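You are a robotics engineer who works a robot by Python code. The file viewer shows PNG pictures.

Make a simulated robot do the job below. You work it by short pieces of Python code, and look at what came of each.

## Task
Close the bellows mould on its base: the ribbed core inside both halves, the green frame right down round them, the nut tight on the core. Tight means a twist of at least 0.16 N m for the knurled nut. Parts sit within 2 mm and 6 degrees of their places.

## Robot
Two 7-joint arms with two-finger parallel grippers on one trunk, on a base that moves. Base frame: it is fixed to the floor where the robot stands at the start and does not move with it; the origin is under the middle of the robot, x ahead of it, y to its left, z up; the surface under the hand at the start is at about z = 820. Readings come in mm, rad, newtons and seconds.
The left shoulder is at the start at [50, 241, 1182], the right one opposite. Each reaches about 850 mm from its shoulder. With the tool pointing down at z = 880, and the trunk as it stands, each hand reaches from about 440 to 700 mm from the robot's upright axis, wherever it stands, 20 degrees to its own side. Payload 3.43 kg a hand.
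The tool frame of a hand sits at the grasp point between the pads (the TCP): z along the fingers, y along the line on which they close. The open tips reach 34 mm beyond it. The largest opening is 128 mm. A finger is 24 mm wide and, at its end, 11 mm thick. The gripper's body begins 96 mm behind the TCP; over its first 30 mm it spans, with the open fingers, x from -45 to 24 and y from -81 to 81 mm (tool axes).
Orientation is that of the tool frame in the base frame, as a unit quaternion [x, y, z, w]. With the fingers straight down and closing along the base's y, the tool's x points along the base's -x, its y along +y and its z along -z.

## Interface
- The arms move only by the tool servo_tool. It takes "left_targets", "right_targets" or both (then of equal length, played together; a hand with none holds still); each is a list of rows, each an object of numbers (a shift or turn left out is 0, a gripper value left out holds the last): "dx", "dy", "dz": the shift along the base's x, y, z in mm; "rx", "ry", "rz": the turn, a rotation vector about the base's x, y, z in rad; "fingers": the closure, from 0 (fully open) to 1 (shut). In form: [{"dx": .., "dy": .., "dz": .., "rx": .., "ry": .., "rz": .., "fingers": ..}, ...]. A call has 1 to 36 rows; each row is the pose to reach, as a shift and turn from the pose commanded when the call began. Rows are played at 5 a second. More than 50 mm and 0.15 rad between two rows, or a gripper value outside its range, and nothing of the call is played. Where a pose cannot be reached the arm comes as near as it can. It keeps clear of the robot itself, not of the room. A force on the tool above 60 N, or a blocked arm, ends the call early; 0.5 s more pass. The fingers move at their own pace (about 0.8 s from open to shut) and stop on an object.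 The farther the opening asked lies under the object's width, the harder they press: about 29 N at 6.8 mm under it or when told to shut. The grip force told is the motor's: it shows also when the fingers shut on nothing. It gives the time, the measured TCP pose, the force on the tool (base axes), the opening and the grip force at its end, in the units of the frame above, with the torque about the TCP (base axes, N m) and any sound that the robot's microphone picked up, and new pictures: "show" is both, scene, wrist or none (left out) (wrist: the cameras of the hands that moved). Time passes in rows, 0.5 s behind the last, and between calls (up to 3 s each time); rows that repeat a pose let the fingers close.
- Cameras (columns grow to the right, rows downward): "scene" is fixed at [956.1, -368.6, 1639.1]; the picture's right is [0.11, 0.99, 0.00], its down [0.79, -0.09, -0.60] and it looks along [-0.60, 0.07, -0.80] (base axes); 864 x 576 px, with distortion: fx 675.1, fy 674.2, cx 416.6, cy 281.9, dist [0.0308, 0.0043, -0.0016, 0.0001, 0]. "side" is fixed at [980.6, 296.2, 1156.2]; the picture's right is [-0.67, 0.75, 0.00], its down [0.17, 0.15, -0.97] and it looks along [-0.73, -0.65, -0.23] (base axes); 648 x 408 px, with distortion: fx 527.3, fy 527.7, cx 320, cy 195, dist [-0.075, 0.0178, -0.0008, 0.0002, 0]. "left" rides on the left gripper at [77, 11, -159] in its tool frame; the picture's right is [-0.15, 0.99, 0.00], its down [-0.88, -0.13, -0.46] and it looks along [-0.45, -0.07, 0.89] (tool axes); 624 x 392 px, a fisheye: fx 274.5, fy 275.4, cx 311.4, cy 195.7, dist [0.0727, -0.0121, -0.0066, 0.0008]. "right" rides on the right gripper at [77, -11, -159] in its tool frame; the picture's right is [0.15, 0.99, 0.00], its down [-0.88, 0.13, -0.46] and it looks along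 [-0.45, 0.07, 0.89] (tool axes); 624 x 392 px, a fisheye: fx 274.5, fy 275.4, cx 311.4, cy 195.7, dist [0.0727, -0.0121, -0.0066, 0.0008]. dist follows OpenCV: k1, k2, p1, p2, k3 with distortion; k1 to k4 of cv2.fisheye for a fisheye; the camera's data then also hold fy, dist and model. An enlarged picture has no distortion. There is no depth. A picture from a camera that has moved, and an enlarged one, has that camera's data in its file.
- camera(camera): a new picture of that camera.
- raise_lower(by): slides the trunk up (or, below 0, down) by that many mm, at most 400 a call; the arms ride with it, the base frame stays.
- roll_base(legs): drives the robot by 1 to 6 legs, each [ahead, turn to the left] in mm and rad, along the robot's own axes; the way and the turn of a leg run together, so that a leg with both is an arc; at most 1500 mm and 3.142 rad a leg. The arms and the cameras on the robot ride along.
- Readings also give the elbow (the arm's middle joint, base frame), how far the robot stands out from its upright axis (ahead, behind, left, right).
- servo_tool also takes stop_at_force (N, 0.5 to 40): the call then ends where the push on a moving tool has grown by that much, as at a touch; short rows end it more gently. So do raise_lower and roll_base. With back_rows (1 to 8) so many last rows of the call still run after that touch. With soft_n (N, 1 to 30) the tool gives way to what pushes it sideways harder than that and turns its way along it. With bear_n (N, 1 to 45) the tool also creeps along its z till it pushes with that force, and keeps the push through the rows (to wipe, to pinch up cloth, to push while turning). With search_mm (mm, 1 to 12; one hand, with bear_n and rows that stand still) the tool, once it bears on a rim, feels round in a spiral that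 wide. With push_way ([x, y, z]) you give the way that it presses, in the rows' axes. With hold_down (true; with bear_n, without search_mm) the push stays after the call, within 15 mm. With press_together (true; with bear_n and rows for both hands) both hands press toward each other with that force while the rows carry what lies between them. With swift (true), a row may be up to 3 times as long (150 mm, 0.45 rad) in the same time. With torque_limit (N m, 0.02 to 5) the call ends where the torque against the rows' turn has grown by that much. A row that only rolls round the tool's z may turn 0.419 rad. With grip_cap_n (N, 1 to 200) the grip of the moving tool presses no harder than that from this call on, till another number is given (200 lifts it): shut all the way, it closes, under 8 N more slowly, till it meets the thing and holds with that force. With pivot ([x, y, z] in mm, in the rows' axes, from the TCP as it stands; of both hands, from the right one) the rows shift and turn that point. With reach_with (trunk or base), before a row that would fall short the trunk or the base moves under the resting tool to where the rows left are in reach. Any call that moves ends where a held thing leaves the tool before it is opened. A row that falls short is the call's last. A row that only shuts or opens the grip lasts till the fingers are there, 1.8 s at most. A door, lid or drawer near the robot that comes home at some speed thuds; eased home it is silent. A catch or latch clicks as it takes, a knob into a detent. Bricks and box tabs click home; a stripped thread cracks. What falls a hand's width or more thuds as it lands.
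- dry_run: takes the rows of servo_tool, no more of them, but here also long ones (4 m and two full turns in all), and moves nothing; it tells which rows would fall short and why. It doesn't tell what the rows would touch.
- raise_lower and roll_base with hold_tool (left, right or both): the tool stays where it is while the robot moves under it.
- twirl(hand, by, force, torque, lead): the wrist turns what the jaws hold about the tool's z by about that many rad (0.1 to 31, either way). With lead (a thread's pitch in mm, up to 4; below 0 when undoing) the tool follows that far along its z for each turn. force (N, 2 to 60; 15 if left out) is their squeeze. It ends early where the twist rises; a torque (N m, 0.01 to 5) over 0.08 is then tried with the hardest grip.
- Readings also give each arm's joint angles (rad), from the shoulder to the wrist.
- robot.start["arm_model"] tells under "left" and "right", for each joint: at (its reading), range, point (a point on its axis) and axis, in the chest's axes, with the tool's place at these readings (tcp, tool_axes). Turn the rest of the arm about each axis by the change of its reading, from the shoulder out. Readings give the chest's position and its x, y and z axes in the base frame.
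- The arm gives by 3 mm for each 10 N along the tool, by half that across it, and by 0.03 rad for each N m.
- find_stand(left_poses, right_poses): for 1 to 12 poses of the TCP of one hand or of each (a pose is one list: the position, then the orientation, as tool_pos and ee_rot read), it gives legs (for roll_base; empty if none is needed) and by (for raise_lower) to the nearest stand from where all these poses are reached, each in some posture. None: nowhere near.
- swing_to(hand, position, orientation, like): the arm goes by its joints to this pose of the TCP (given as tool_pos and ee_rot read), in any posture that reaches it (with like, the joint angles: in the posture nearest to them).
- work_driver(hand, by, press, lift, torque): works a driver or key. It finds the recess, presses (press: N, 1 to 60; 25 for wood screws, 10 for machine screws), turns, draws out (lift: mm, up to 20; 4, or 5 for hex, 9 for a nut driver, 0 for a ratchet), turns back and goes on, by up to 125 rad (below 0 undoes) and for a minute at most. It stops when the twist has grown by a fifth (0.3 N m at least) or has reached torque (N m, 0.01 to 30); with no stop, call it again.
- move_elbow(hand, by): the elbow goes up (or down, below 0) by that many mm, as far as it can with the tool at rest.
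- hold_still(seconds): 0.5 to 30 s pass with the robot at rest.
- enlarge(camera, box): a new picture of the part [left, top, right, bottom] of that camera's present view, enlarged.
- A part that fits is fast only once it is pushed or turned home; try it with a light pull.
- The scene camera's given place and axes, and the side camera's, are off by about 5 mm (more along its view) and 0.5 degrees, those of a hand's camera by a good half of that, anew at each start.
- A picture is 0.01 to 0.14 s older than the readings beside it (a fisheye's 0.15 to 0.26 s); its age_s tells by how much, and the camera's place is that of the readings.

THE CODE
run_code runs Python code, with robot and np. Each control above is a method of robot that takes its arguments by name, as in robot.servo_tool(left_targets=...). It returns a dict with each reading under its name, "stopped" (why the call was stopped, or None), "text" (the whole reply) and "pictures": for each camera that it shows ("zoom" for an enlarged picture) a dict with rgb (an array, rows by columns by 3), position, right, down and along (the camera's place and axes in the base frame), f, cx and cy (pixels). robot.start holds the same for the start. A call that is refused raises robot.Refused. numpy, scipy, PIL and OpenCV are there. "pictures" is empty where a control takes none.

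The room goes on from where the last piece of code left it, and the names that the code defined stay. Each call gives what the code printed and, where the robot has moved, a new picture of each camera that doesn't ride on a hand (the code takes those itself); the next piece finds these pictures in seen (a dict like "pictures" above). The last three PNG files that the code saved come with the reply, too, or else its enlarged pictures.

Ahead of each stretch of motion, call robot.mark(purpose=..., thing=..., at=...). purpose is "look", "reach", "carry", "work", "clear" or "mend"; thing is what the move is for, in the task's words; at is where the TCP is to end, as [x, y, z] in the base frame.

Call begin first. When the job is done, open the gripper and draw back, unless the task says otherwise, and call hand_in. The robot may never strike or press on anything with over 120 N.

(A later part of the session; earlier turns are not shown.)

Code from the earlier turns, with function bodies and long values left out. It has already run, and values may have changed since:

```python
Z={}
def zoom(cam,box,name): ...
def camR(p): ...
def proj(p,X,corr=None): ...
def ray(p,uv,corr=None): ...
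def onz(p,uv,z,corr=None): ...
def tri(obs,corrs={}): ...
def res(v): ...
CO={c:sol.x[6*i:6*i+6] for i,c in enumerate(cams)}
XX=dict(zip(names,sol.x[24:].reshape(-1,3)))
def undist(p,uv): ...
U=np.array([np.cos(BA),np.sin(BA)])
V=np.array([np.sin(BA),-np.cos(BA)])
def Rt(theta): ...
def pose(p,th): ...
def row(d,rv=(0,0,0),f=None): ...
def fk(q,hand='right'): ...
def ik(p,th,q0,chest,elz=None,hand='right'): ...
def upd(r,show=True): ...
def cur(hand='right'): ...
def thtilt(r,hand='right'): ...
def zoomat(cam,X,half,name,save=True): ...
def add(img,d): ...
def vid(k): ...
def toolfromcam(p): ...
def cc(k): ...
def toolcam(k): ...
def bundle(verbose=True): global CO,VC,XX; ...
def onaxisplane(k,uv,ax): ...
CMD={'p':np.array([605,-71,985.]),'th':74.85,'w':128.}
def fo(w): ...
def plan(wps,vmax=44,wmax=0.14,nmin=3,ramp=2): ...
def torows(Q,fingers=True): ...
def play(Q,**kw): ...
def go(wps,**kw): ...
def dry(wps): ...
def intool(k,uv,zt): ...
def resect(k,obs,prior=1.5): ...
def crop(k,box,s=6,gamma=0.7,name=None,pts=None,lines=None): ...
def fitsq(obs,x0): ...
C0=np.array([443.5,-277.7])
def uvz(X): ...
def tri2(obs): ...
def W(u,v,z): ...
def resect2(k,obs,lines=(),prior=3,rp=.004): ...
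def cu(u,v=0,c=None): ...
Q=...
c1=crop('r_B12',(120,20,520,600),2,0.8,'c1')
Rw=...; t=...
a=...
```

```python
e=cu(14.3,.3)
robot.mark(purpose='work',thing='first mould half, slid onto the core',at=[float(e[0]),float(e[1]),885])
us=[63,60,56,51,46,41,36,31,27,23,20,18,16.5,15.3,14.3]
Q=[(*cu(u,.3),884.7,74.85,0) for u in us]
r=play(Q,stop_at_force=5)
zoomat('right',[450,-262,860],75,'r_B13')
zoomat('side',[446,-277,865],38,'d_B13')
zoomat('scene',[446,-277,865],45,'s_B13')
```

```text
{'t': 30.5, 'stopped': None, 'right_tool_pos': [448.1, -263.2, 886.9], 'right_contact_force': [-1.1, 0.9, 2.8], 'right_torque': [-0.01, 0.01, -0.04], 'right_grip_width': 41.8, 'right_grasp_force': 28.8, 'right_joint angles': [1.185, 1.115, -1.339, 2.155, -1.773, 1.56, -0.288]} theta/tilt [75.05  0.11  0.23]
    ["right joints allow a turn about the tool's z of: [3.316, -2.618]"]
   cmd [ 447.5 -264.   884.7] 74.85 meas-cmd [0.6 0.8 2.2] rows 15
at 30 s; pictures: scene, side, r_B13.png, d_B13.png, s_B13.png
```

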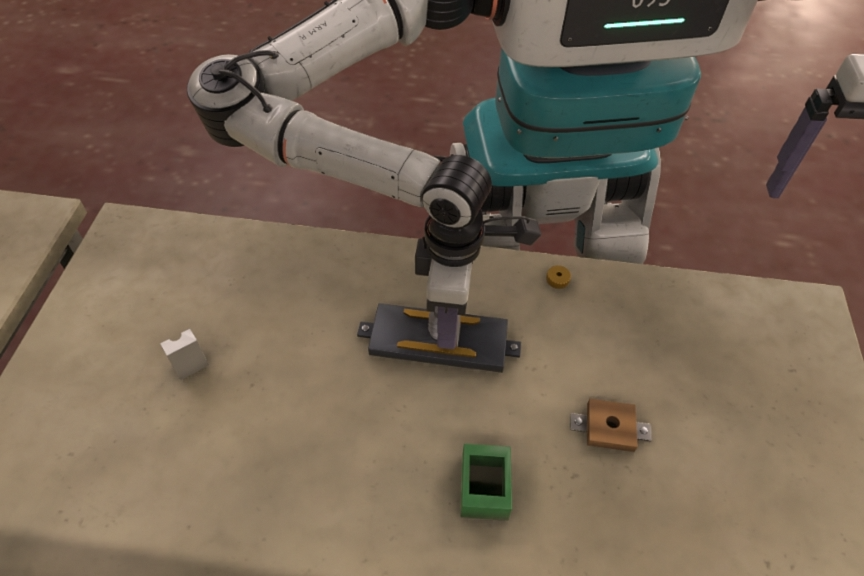

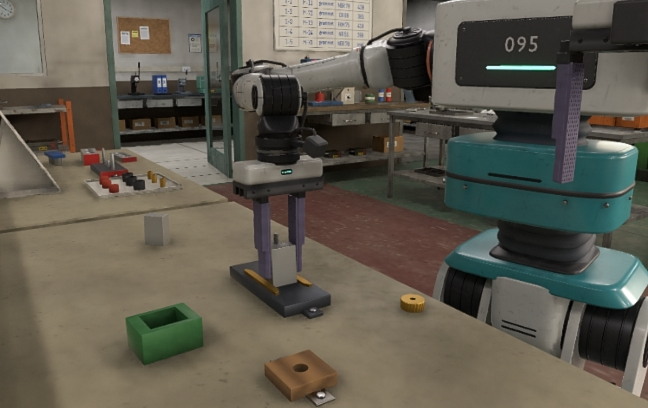

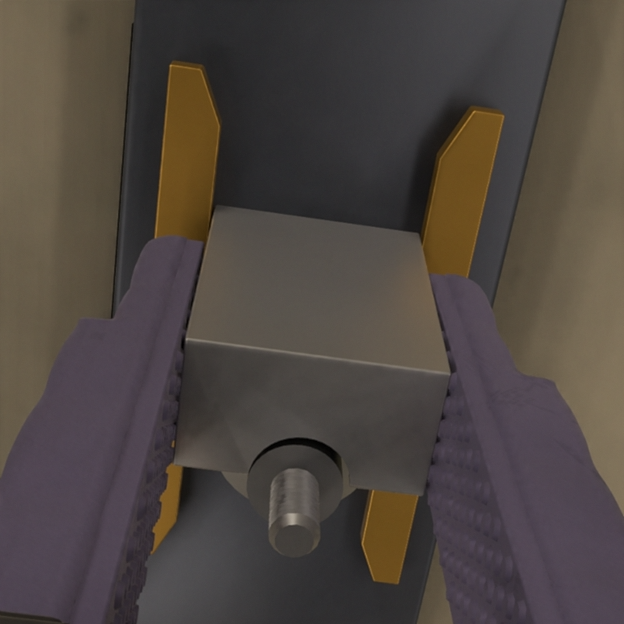

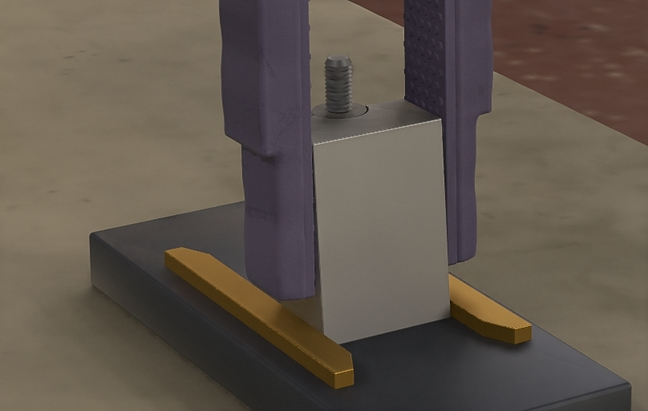

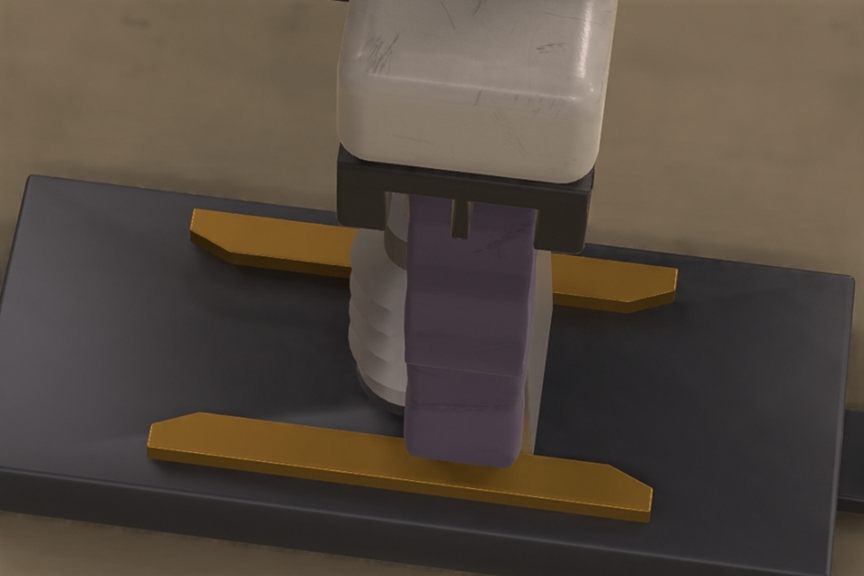

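```python
print(uvz(onz(Z['d_B13'],(325,344),835.5,CO['d'])),uvz(onz(Z['d_B13'],(450,317),835.5,CO['d'])))
e=cu(13.6,.3); x,y=e
r=play([(x,y,884.7,74.85,0)])
robot.mark(purpose='clear',thing='first mould half',at=[float(x),float(y),960])
r=play([(x,y,884.9,74.85,60)])
wps=[(x,y,935,74.85,60),(x,y-22,968,72,60),(448.5,-600,960,31,60),(448.5,-625.5,922,28.2,60)]
robot.mark(purpose='reach',thing='second mould half',at=[448.5,-625.5,866])
Q=plan(wps,vmax=42)
def soften(Q,k=.2):
    return np.r_[Q[:-1],[Q[-1]+(Q[-2]-Q[-1])*k],Q[-1:]]
Q=soften(Q)
d=robot.dry_run(right_targets=torows(Q))['text']; print(d)
if 'every row' in d:
    r=play(Q)
    print(r['right_elbow'])
    zoomat('right',[448,-626,860],55,'r_A14')
    zoomat('side',[446,-277,865],38,'d_B14')
    zoomat('scene',[446,-277,865],45,'s_B14')
```

```text
[25.18 19.23  0.3 ] [ 27.61 -20.76   0.3 ]
{'t': 31.1, 'stopped': None, 'right_tool_pos': [445.9, -265.0, 886.4], 'right_contact_force': [0.1, 0.7, 0.7], 'right_torque': [0.03, -0.01, 0.0], 'right_grip_width': 41.8, 'right_grasp_force': 28.9, 'right_joint angles': [1.183, 1.121, -1.339, 2.157, -1.772, 1.56, -0.29]} theta/tilt [75.05  0.02  0.16]
    ["right joints allow a turn about the tool's z of: [3.316, -2.618]"]
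   cmd [ 447.3 -264.7  884.7] 74.85 meas-cmd [-1.4 -0.3  1.7] rows 1
{'t': 31.8, 'stopped': None, 'right_tool_pos': [446.7, -264.9, 885.7], 'right_contact_force': [-0.2, 0.5, -0.7], 'right_torque': [-0.01, -0.01, 0.02], 'right_grip_width': 60.0, 'right_grasp_force': 0.0, 'right_joint angles': [1.182, 1.121, -1.339, 2.157, -1.775, 1.559, -0.29]} theta/tilt [75.05  0.02  0.16]
    ["right joints allow a turn about the tool's z of: [3.316, -2.618]"]
   cmd [ 447.3 -264.7  884.9] 74.85 meas-cmd [-0.6 -0.2  0.8] rows 1
every row is in reach
{'t': 34.9, 'stopped': None, 'right_tool_pos': [449.0, -624.6, 924.0], 'right_contact_force': [0.3, 0.7, 1.4], 'right_torque': [-0.01, 0.01, 0.0], 'right_grip_width': 60.0, 'right_grasp_force': 0.1, 'right_joint angles': [1.133, 1.543, -1.185, 1.358, -1.571, 1.518, -0.679]} theta/tilt [28.35 -0.03  0.11]
    ["right joints allow a turn about the tool's z of: [3.665, -2.269]"]
   cmd [ 448.5 -625.5  922. ] 28.2 meas-cmd [0.5 0.9 2. ] rows 14
[155.7, -551.2, 1173.5]
at 35 s; pictures: scene, side, r_A14.png, d_B14.png, s_B14.png
```

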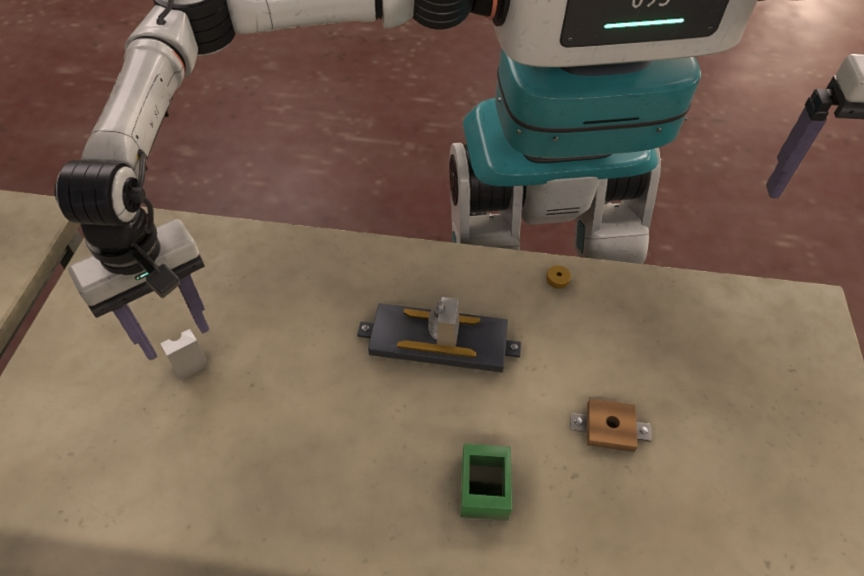

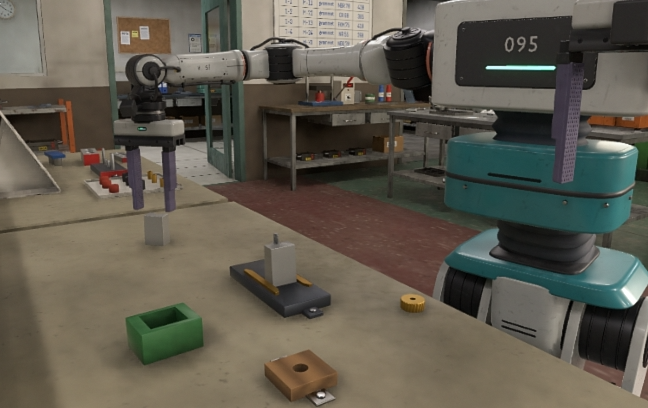

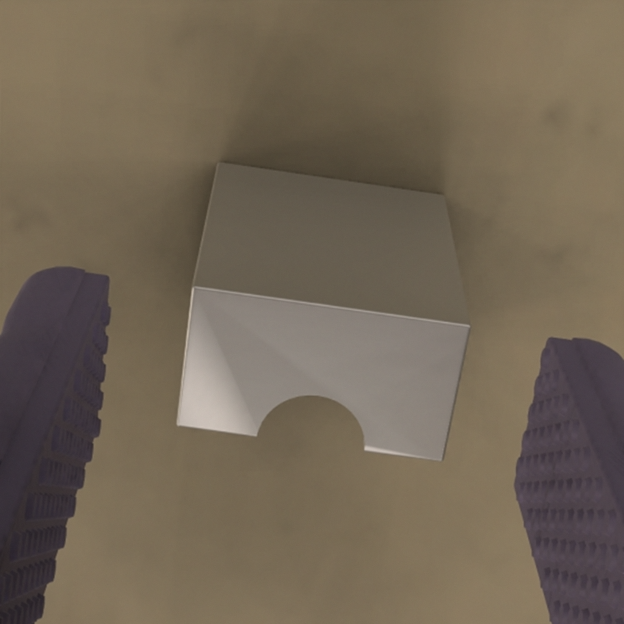

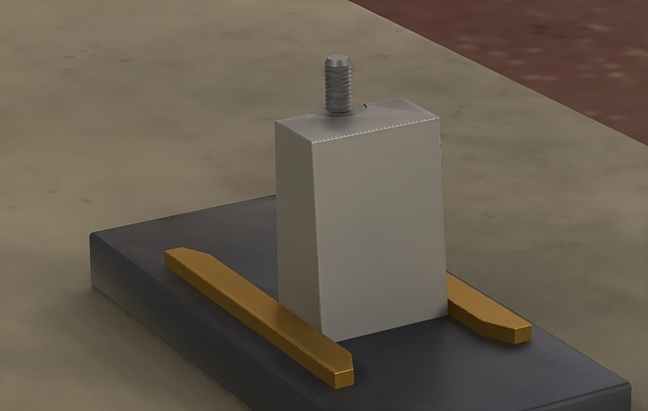

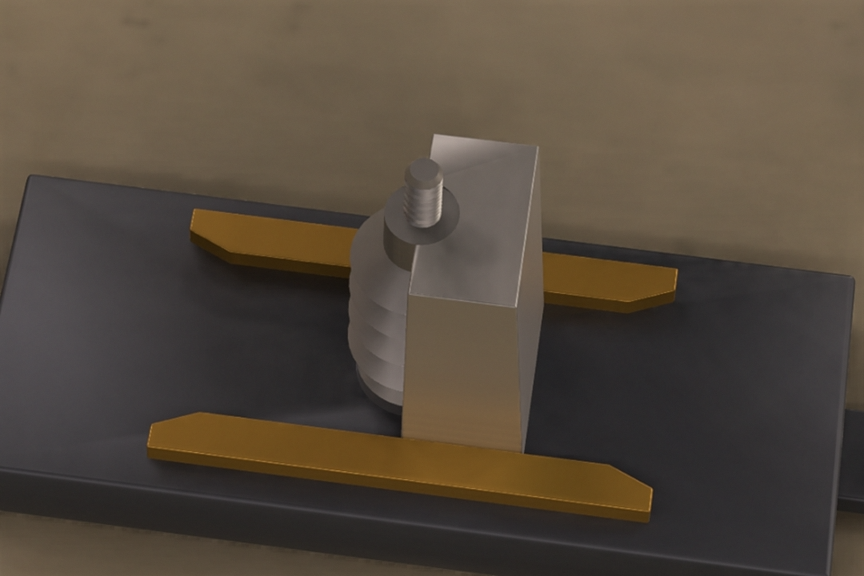

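```python
for a,b in [((434,134),(404,98)),((409,294),(274,121)),((538,146),(440,117)),((517,306),(311,142))]:
    X,e_=tri2({'s_B14':a,'d_B14':b}); print(uvz(X),e_)
obs={'A_b+':(193,287),'A_b-':(470,325),'A_f-':(443,460),'A_f+':(177,425),'Ab_b+':(218,162)}
add('r_A14',obs)
t,Rw=resect('r_A14',obs,3)
pts={}
for n,uv in obs.items():
    zt=(Rw.T@(XX[n]-t))[2]; pts[n]=intool('r_A14',uv,zt); print(n,(Rw.T@(XX[n]-t)).round(1),pts[n].round(2))
fc=(pts['A_f-']+pts['A_f+'])/2; dy=np.mean([pts[n][1] for n in ['A_f-','A_f+','A_b+','A_b-']])
sh=Rw@np.array([fc[0]+13.5,dy,0]); print(sh)
```

```text
[ -0.44 -22.    59.34] 1.0
[-0.38 20.53 60.38] 0.4
[ 21.93 -21.54  59.93] 0.2
[22.19 20.33 60.5 ] 0.7
resect [ 449.5 -624.2  927.1] theta [28.16  0.02 -0.06] res [-0.7 -0.9  0.1 -0.5 -0.3  0.6 -1.3  0.2  2.5  0.8]
A_b+ [  6.8 -19.6  48.9] [  6.71 -19.51  48.86]
A_b- [ 6.9 21.8 48.8] [ 6.79 21.8  48.78]
A_f- [-15.5  21.8  48.7] [-15.39  21.8   48.7 ]
A_f+ [-15.5 -19.8  48.7] [-15.44 -19.59  48.7 ]
Ab_b+ [ 10.8 -19.4 108.7] [ 10.83 -19.85 108.75]
[-1.1583 -1.8945  0.0017]
at 35 s; pictures: none, as the robot has not moved
```

```python
x,y=447.3,-627.3
r=go([(x,y,900,28.2,56),(x,y,866,28.2,50)],vmax=24)
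r=play([(x,y,866,28.2,0)])
zoomat('right',[448,-626,860],62,'r_A15')
C1=np.array([444.3,-277.5]); e=cu(-69,0,C1)
if 39<r['right_grip_width']<44:
    robot.mark(purpose='carry',thing='second mould half',at=[float(e[0]),float(e[1]),884])
    Q=soften(plan([(x,y,893,28.2,0),(445,-590,912,12,0),(430,-375,910,-92,0),(e[0],e[1],894,-105.15,0)],vmax=30))
    d=robot.dry_run(right_targets=torows(Q))['text']; print(d)
    if 'every row' in d:
        r=play(Q); print(r['right_elbow'])
        zoomat('right',[432,-329,860],85,'r_A16',False)
        zoomat('side',[434,-322,865],42,'d_A16')
        zoomat('left',[432,-329,865],24,'l_A16')
        c1=crop('r_A16',(120,20,520,600),2,0.8,'c1')
```

```text
{'t': 36.3, 'stopped': None, 'right_tool_pos': [446.6, -627.5, 869.1], 'right_contact_force': [0.0, -0.2, -0.3], 'right_torque': [0.02, 0.0, 0.01], 'right_grip_width': 50.9, 'right_grasp_force': 0.1, 'right_joint angles': [1.03, 1.515, -1.25, 1.319, -1.543, 1.353, -0.696]} theta/tilt [28.35 -0.03  0.11]
    ["right joints allow a turn about the tool's z of: [3.665, -2.269]"]
   cmd [ 447.3 -627.3  866. ] 28.2 meas-cmd [-0.7 -0.2  3.1] rows 5
{'t': 37.3, 'stopped': None, 'right_tool_pos': [446.5, -627.7, 869.0], 'right_contact_force': [0.7, -0.4, 0.4], 'right_torque': [0.01, -0.03, 0.0], 'right_grip_width': 41.8, 'right_grasp_force': 29.0, 'right_joint angles': [1.03, 1.515, -1.25, 1.319, -1.543, 1.351, -0.696]} theta/tilt [28.35 -0.03  0.11]
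    ["right joints allow a turn about the tool's z of: [3.665, -2.269]"]
   cmd [ 447.3 -627.3  866. ] 28.2 meas-cmd [-0.8 -0.4  3. ] rows 1
every row is in reach
{'t': 41.9, 'stopped': None, 'right_tool_pos': [426.8, -344.1, 894.6], 'right_contact_force': [0.2, 0.6, -1.0], 'right_torque': [-0.01, -0.03, 0.02], 'right_grip_width': 41.8, 'right_grasp_force': 28.8, 'right_joint angles': [1.084, 1.382, -1.223, 2.178, -1.716, 1.511, 2.621]} theta/tilt [-105.28   -0.05    0.25]
    ["right joints allow a turn about the tool's z of: [0.349, -5.585]"]
   cmd [ 426.3 -344.1  894. ] -105.15 meas-cmd [0.5 0.  0.6] rows 21
[204.1, -543.6, 1152.3]
at 42 s; pictures: scene, side, d_A16.png, l_A16.png, c1.png
```

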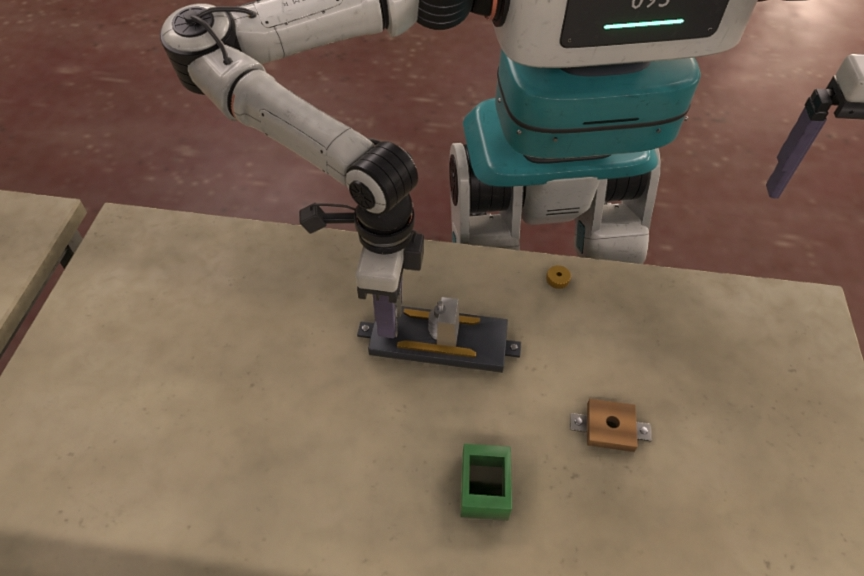

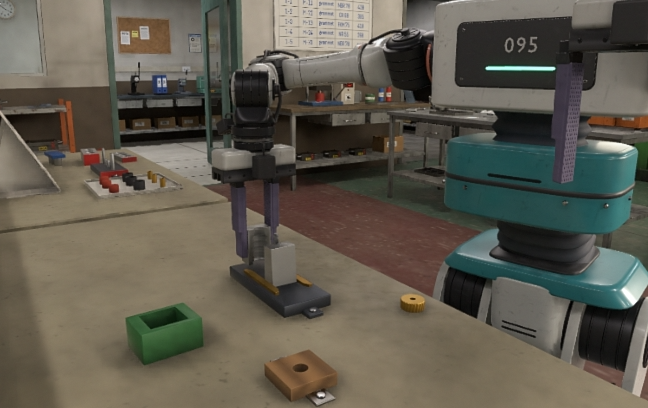

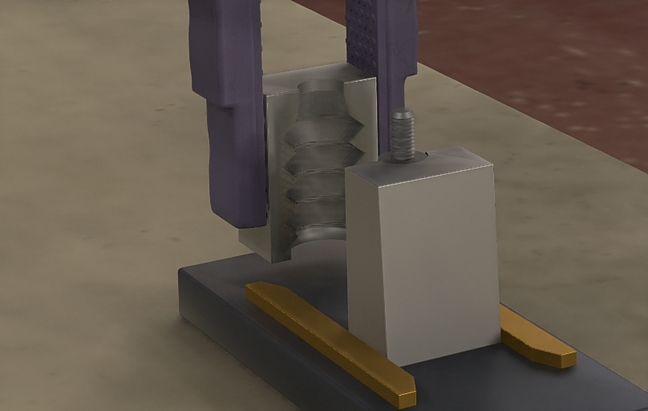

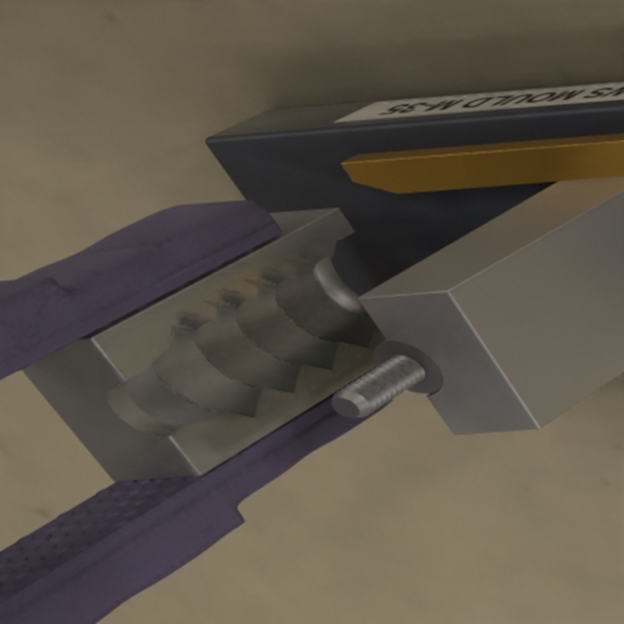

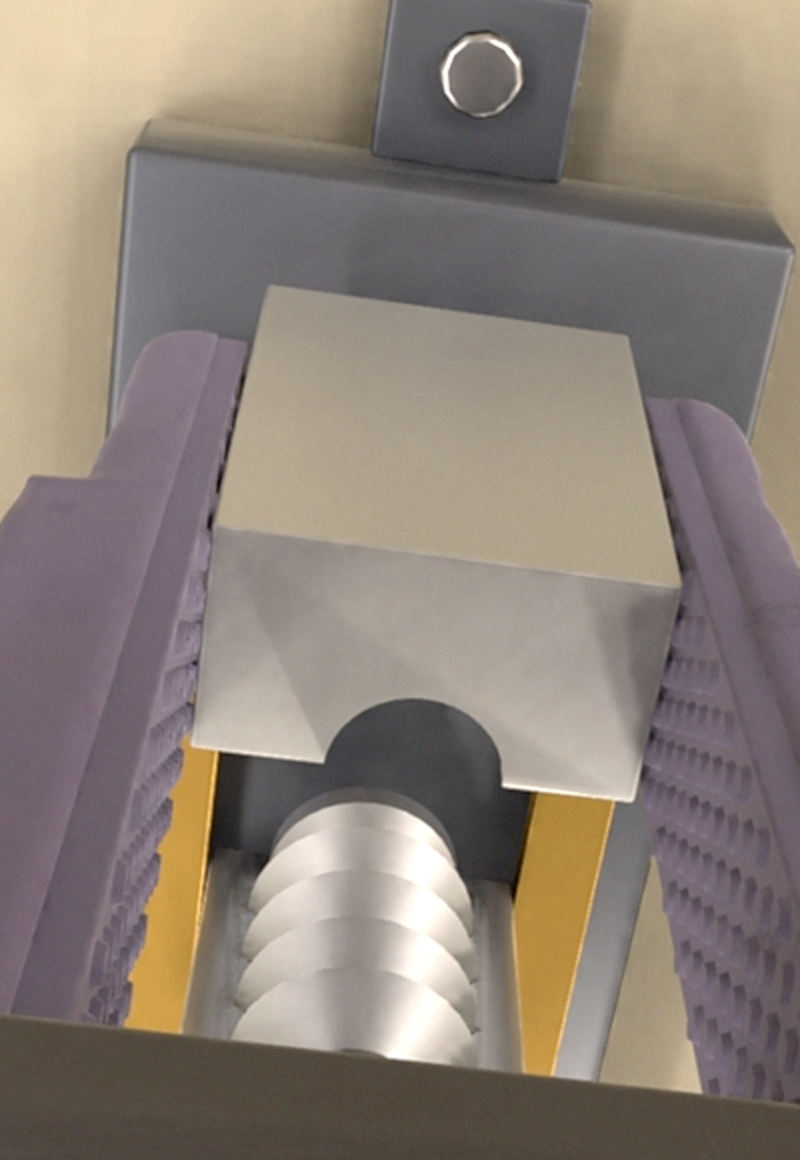

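```python
t,Rw=resect2('r_A16',{'b_f-':c1(128,149),'b_n-':c1(795,250)},[(c1(216,753),5.1,'V',21.5),(c1(536,795),5.1,'V',-21.5),(c1(514,890),5.1,'V',-21.5),(c1(612,802),5.1,'V',-31.7),(c1(553,1072),5.1,'V',-31.7)])
resect2('l_A16',{'b_n-':(205,141),'r_n-':(341,165)})
for n,a,b,c in [('ff',c1(192,746),(268,96),(202,475)),('fn',c1(634,802),(377,78),(92,339))]:
    X,e_=tri2({'r_A16':a,'d_A16':b,'l_A16':c}); print(n,uvz(X),e_,(Rw.T@(X-t)).round(1),uvz(tri2({'d_A16':b,'l_A16':c})[0]))
for uv in [c1(268,285),c1(628,336)]: print(uvz(onz(Z['r_A16'],uv,X[2]-60,cc('r_A16'))))
```

```text
resect [ 428.  -345.8  894.9] [-71.12   0.35  59.72] theta [-105.01    0.06    0.2 ] res [ 0.2  0.9 -0.7 -1.1 -0.8  0.1  2.   0.  -1.  -0.4 -0.5  0.1  0.1  0.1 -1.3]
res [ 0.2  0.  -0.2 -0.   0.  -0.3  0.2  0.2  0.3  0.2]
ff [-57.68  20.61  69.18] 1.9 [-13.4 -20.3  -9.4] [-56.82  20.24  69.68]
fn [-57.79 -20.99  69.21] 1.4 [-13.4  21.3  -9.5] [-57.36 -21.17  69.48]
[-84.15  21.17   9.21]
[-84.2  -20.75   9.21]
at 42 s; pictures: none, as the robot has not moved
```

```python
th=-105.25
e=cu(-11.5,0,C1)
robot.mark(purpose='work',thing='second mould half, slid onto the core',at=[float(e[0]),float(e[1]),885])
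uz=[(-68,891.5),(-66.5,888.5),(-64.5,886.3),(-62,885.2)]+[(u,885.1) for u in [-58,-53,-48,-43,-38,-33,-28,-24,-20,-17,-15,-13.5,-12.3,-11.3]]
r=play([(*cu(u,0,C1),z,th,0) for u,z in uz],stop_at_force=6)
zoomat('right',[443,-290,860],75,'r_A17')
zoomat('side',[446,-277,865],38,'d_A17')
zoomat('scene',[446,-277,865],45,'s_A17')
```

```text
{'t': 45.8, 'stopped': None, 'right_tool_pos': [440.2, -288.2, 887.0], 'right_contact_force': [-0.6, 0.3, -1.6], 'right_torque': [-0.01, -0.01, 0.01], 'right_grip_width': 41.8, 'right_grasp_force': 28.8, 'right_joint angles': [1.087, 1.19, -1.23, 2.169, -1.777, 1.574, 2.786]} theta/tilt [-105.11   -0.07    0.09]
    ["right joints allow a turn about the tool's z of: [0.175, -5.76]"]
   cmd [ 441.3 -288.4  885.1] -105.25 meas-cmd [-1.1  0.2  1.9] rows 18
at 46 s; pictures: scene, side, r_A17.png, d_A17.png, s_A17.png
```

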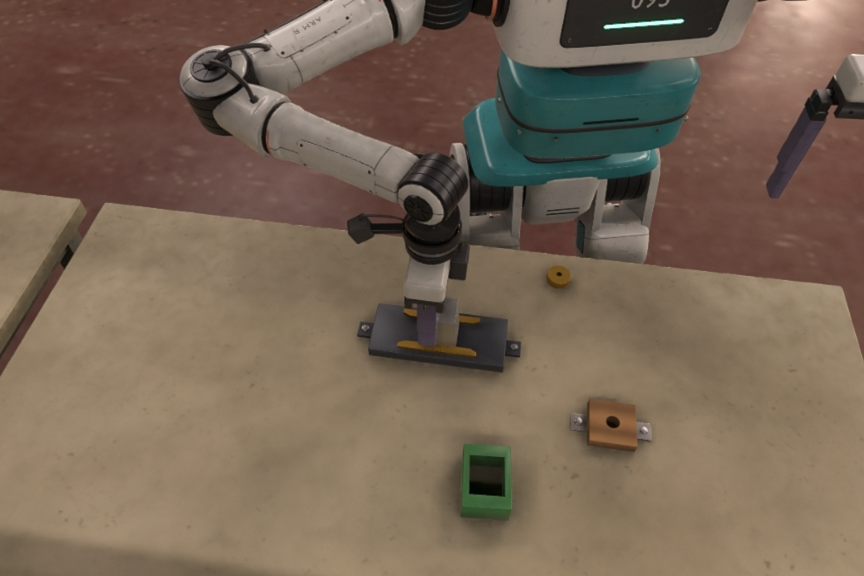

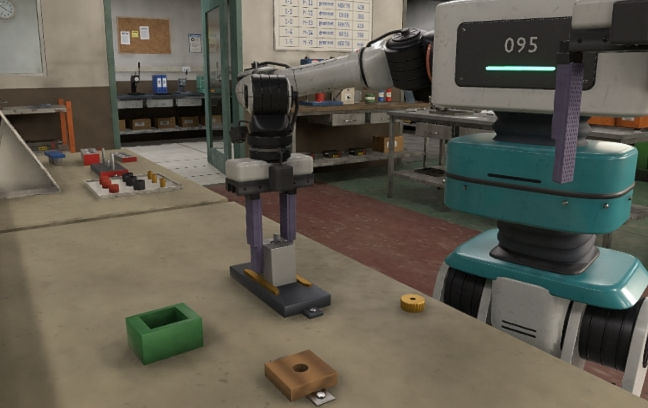

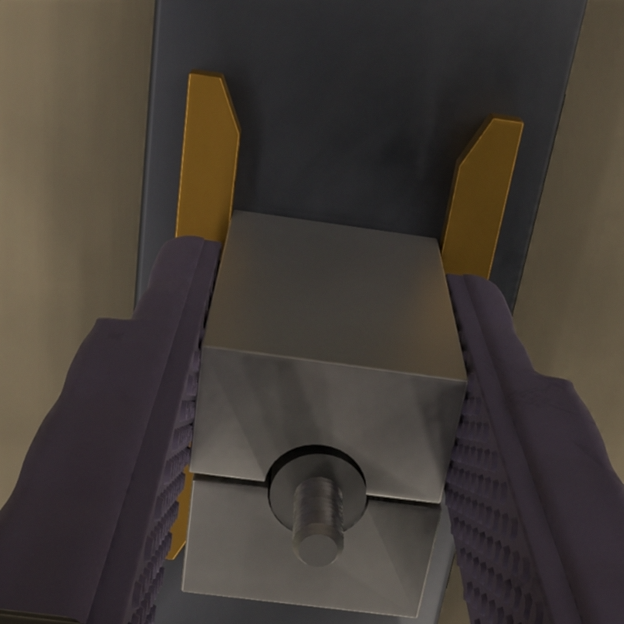

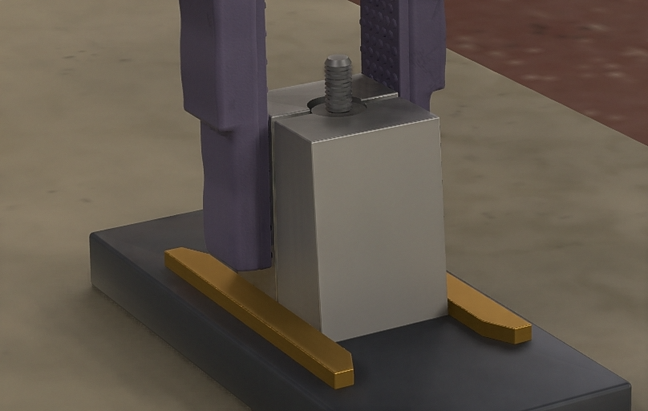

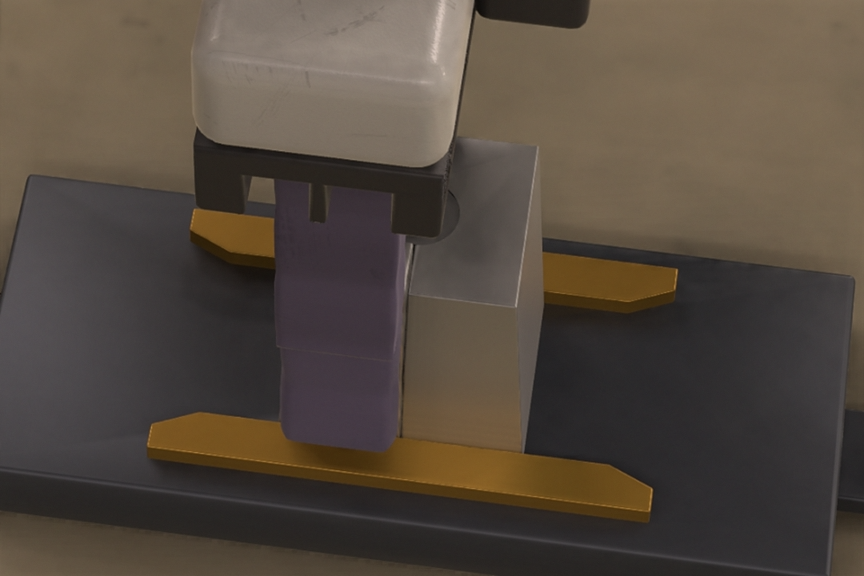

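```python
x,y=cu(-10.0,0,C1)
r=play([(*cu(-10.6,0,C1),884.5,th,0),(x,y,884.2,th,0)])
zoomat('right',[443,-290,860],75,'r_A18',False)
robot.mark(purpose='clear',thing='second mould half',at=[float(x),float(y),960])
r=play([(x,y,884.2,th,62)])
robot.mark(purpose='reach',thing='green frame',at=[666,-250,862])
Q=soften(plan([(x,y,935,th,62),(x+22,y+3,964,-98,66),(640,-254,945,-20,78),(665,-250,905,-10.55,78)],vmax=36))
d=robot.dry_run(right_targets=torows(Q))['text']; print(d)
if 'every row' in d:
    r=play(Q)
    zoomat('right',[666,-250,845],75,'r_F19')
    zoomat('side',[446,-277,865],38,'d_M19')
    zoomat('scene',[446,-277,865],45,'s_M19')
```

```text
{'t': 46.5, 'stopped': None, 'right_tool_pos': [440.7, -286.7, 885.6], 'right_contact_force': [-0.7, 0.5, -1.7], 'right_torque': [-0.01, -0.01, 0.02], 'right_grip_width': 41.8, 'right_grasp_force': 28.9, 'right_joint angles': [1.087, 1.187, -1.232, 2.169, -1.778, 1.574, 2.787]} theta/tilt [-105.11   -0.07    0.09]
    ["right joints allow a turn about the tool's z of: [0.175, -5.76]"]
   cmd [ 441.7 -287.2  884.2] -105.25 meas-cmd [-1.   0.5  1.4] rows 2
{'t': 47.2, 'stopped': None, 'right_tool_pos': [441.4, -287.6, 884.5], 'right_contact_force': [-0.8, 0.4, 0.0], 'right_torque': [0.04, -0.01, 0.03], 'right_grip_width': 62.0, 'right_grasp_force': 0.1, 'right_joint angles': [1.086, 1.185, -1.232, 2.168, -1.78, 1.573, 2.787]} theta/tilt [-105.11   -0.07    0.09]
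    ["right joints allow a turn about the tool's z of: [0.175, -5.76]"]
   cmd [ 441.7 -287.2  884.2] -105.25 meas-cmd [-0.3 -0.4  0.3] rows 1
every row is in reach
{'t': 51.0, 'stopped': None, 'right_tool_pos': [664.7, -249.3, 906.6], 'right_contact_force': [0.1, -0.2, 0.7], 'right_torque': [0.0, -0.01, -0.01], 'right_grip_width': 77.2, 'right_grasp_force': 0.0, 'right_joint angles': [1.358, 0.555, -1.3, 1.129, -1.805, 1.635, 0.723]} theta/tilt [-10.44  -0.01  -0.11]
    ["right joints allow a turn about the tool's z of: [2.269, -3.665]"]
   cmd [ 665. -250.  905.] -10.55 meas-cmd [-0.3  0.7  1.6] rows 17
at 51 s; pictures: scene, side, r_F19.png, d_M19.png, s_M19.png
```

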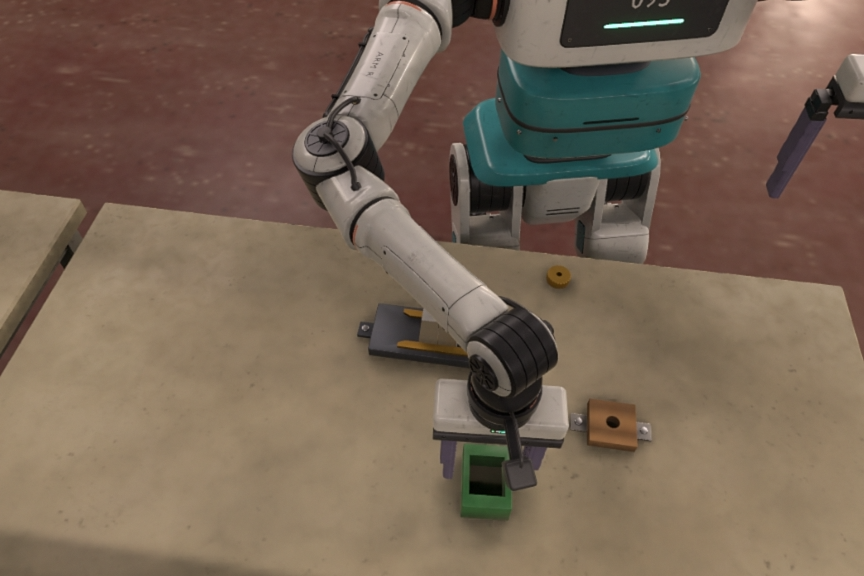

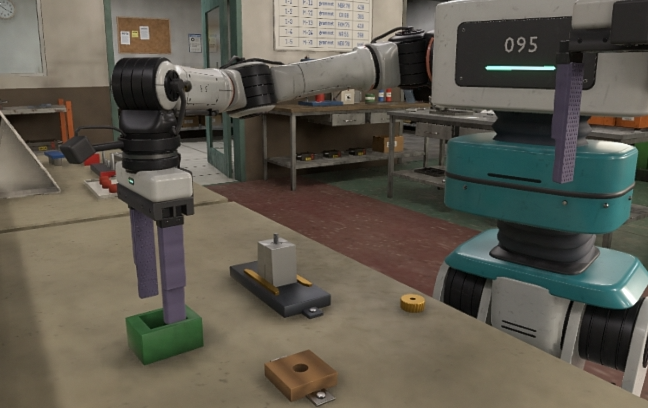

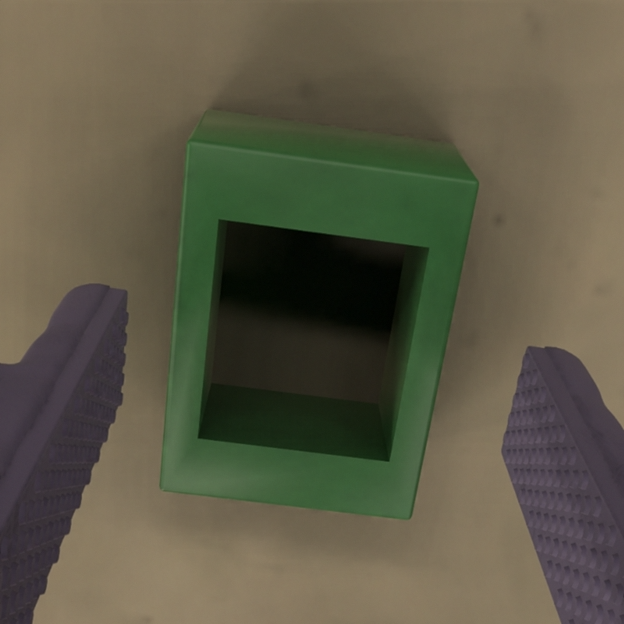

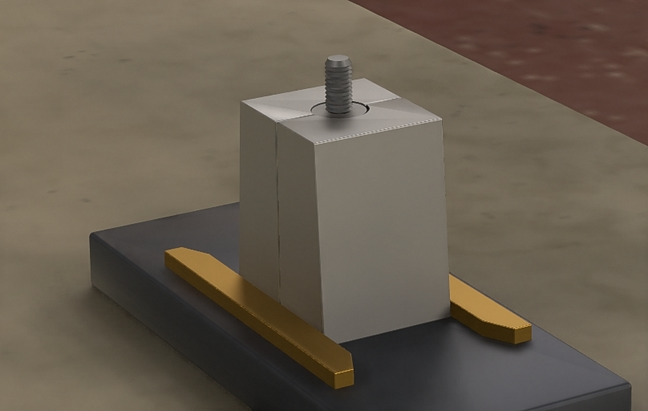

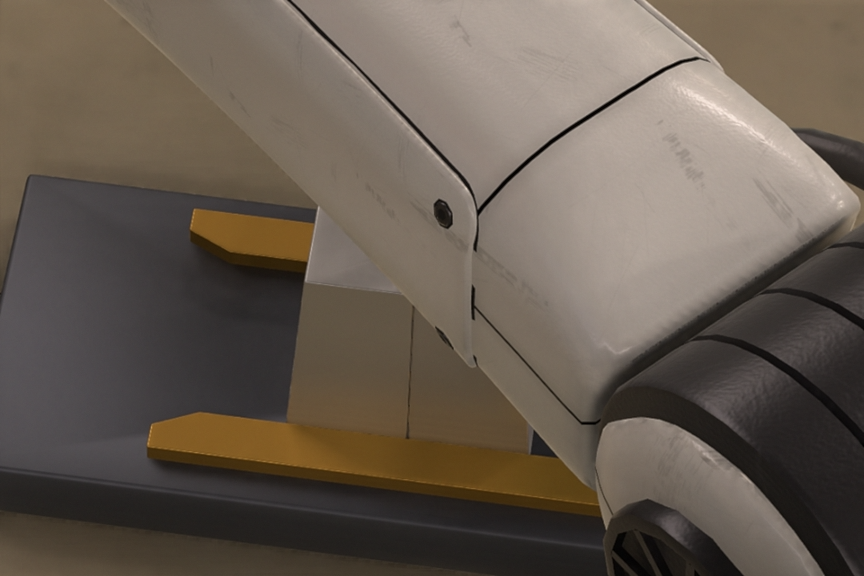

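```python
obs={'Fi_f+':(218.5,219.5),'Fi_f-':(429,248),'Fi_n-':(390,461),'Fi_n+':(198,438),'F_f+':(188,141),'F_f-':(479,181),'F_n-':(411,519),'F_n+':(160,490)}
add('r_F19',obs)
t,Rw=resect('r_F19',obs,3)
pts={}
for n,uv in obs.items():
    zt=(Rw.T@(XX[n]-t))[2]; pts[n]=intool('r_F19',uv,zt); print(n,(Rw.T@(XX[n]-t)).round(1),pts[n].round(2))
c=np.mean([pts[n] for n in pts if n[1]=='i'],axis=0); print(c,Rw@np.r_[c[:2],0])
for uv in [(211,384),(379,404),(227,222),(405,246)]: print(intool('r_F19',uv,c[2]+40)-c)
zoomat('left',[446,-277,865],26,'l_M19')
crop('r_F19',(160,200,460,500),3,0.5,'c1')
```

```text
resect [ 667.1 -251.9  909.1] theta [-10.57  -0.02  -0.19] res [ 1.1 -1.   1.2  0.  -1.1  0.3 -0.5 -0.8  0.5 -0.   1.7  1.5 -2.1  0.2 -1.3 -0.3]
Fi_f+ [ 23.5 -23.8  50.6] [ 23.25 -24.01  50.64]
Fi_f- [23.6 18.9 50.9] [23.52 18.69 50.9 ]
Fi_n- [-25.   19.   50.9] [-24.92  19.17  50.86]
Fi_n+ [-25.2 -23.7  50.8] [-25.37 -23.63  50.76]
F_f+ [ 37.5 -31.3  51.1] [ 37.44 -31.42  51.1 ]
F_f- [37.7 26.3 51.3] [37.98 25.96 51.28]
F_n- [-39.2  26.1  51.3] [-39.07  26.56  51.35]
F_n+ [-39.7 -31.2  51.2] [-39.74 -30.96  51.21]
[-0.8795 -2.4452 50.7926] [-0.4161  2.565  -0.0085]
[-28.0978 -21.6183  40.    ]
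[-27.4238  21.7009  40.    ]
[ 13.6907 -21.9039  40.    ]
[14.0494 20.958  40.    ]
at 51 s; pictures: l_M19.png, c1.png
```

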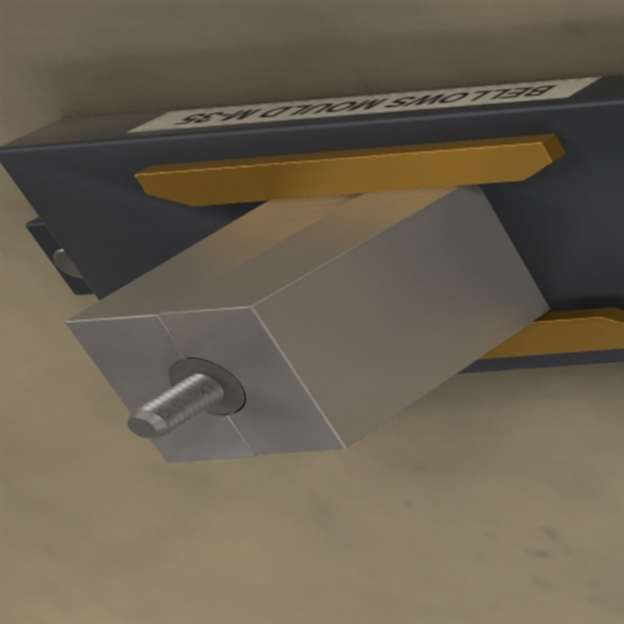

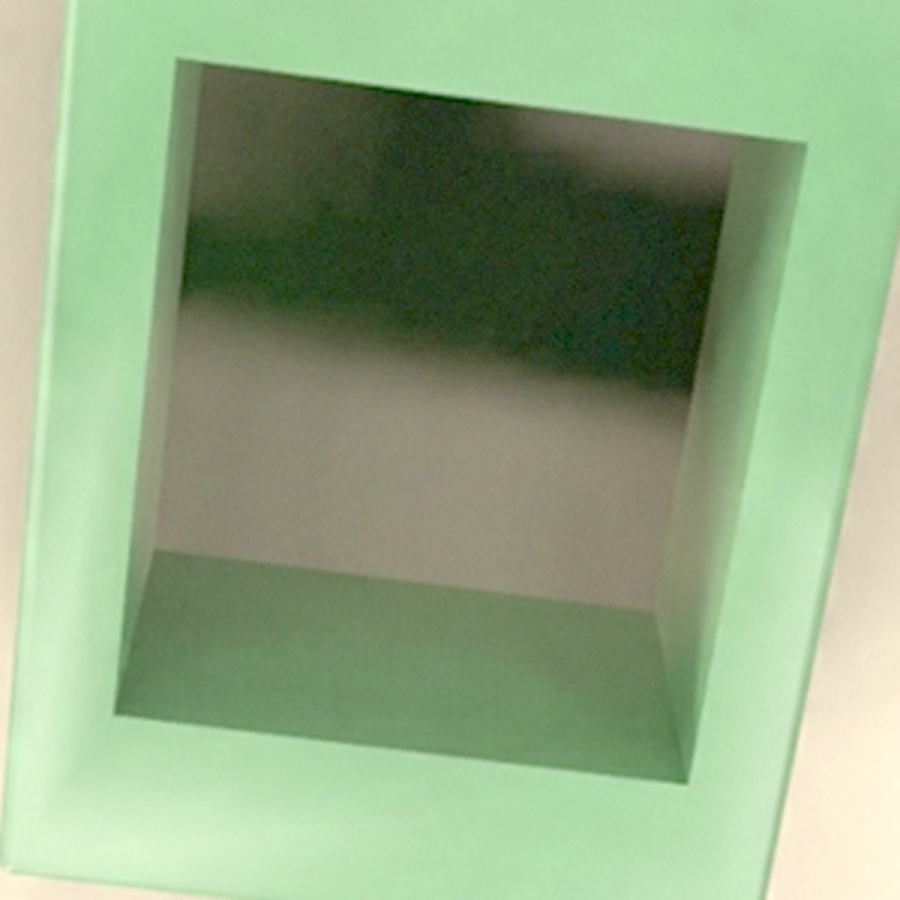

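```python
resect2('l_M19',{'r_n-':(135,175),'r_n+':(542,142)})
MT={}
for n,a,b in [('n+',(442,119),(251,306)),('f+',(314,144),(346,448)),('f-',(241,101),(167,462)),('n-',(366,78),(66,321))]:
    X,e_=tri2({'d_M19':a,'l_M19':b}); MT[n]=X; print(n,uvz(X),e_,uvz(onz(Z['l_M19'],b,895.3,cc('l_M19'))))
x,y=664.7,-247.7
r=go([(x,y,888,-10.55,73),(x,y,859.5,-10.55,67)],vmax=22)
r=play([(x,y,859.5,-10.55,0)])
zoomat('right',[666,-250,845],85,'r_F20',False)
if 55<r['right_grip_width']<60:
    e=cu(1.0,0.0,C0)
    robot.mark(purpose='carry',thing='green frame',at=[float(e[0]),float(e[1]),883])
    Q=soften(plan([(x,y,890,-10.55,0),(620,-253,955,8,0),(470,-274,974,66,0),(e[0],e[1],964,74.85,0),(e[0],e[1],944,74.85,0)],vmax=34))
    d=robot.dry_run(right_targets=torows(Q))['text']; print(d)
    if 'every row' in d:
        r=play(Q)
        zoomat('right',[446,-277,920],85,'r_F21')
        zoomat('side',[446,-277,895],38,'d_F21')
        zoomat('left',[446,-277,900],28,'l_F21')
        zoomat('scene',[446,-277,895],45,'s_F21',False)
```

```text
res [-0.3 -0.2  0.3  0.2  0.6 -0.1  0.   0.1 -0.   0.4]
n+ [ 23.64 -21.13  60.15] 0.7 [ 23.42 -20.98  60.1 ]
f+ [23.84 20.55 60.37] 0.4 [23.41 20.8  60.1 ]
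f- [-21.83  20.64  60.63] 0.4 [-22.68  21.09  60.1 ]
n- [-21.49 -21.05  60.52] 0.5 [-22.18 -20.74  60.1 ]
{'t': 52.4, 'stopped': None, 'right_tool_pos': [663.1, -246.2, 861.5], 'right_contact_force': [0.5, 0.5, -0.4], 'right_torque': [0.01, 0.01, 0.01], 'right_grip_width': 68.2, 'right_grasp_force': 0.1, 'right_joint angles': [1.29, 0.534, -1.321, 1.089, -1.831, 1.553, 0.716]} theta/tilt [-10.67  -0.22   0.14]
    ["right joints allow a turn about the tool's z of: [2.269, -3.665]"]
   cmd [ 664.7 -247.7  859.5] -10.55 meas-cmd [-1.6  1.5  2. ] rows 5
{'t': 53.7, 'stopped': None, 'right_tool_pos': [663.3, -245.9, 861.5], 'right_contact_force': [0.1, -1.0, -0.1], 'right_torque': [0.05, -0.04, -0.01], 'right_grip_width': 58.0, 'right_grasp_force': 29.0, 'right_joint angles': [1.29, 0.532, -1.321, 1.089, -1.831, 1.553, 0.717]} theta/tilt [-10.78  -0.23   0.02]
    ["right joints allow a turn about the tool's z of: [2.269, -3.665]"]
   cmd [ 664.7 -247.7  859.5] -10.55 meas-cmd [-1.4  1.8  2. ] rows 1
every row is in reach
{'t': 57.1, 'stopped': None, 'right_tool_pos': [443.6, -276.3, 944.5], 'right_contact_force': [-0.1, 0.6, -7.3], 'right_torque': [0.0, -0.01, 0.02], 'right_grip_width': 58.0, 'right_grasp_force': 29.4, 'right_joint angles': [1.272, 1.159, -1.23, 2.192, -1.632, 1.693, -0.297]} theta/tilt [74.89  0.16 -0.02]
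    ["right joints allow a turn about the tool's z of: [3.316, -2.618]"]
   cmd [ 443.8 -276.7  944. ] 74.85 meas-cmd [-0.2  0.4  0.5] rows 16
at 57 s; pictures: scene, side, r_F21.png, d_F21.png, l_F21.png
```

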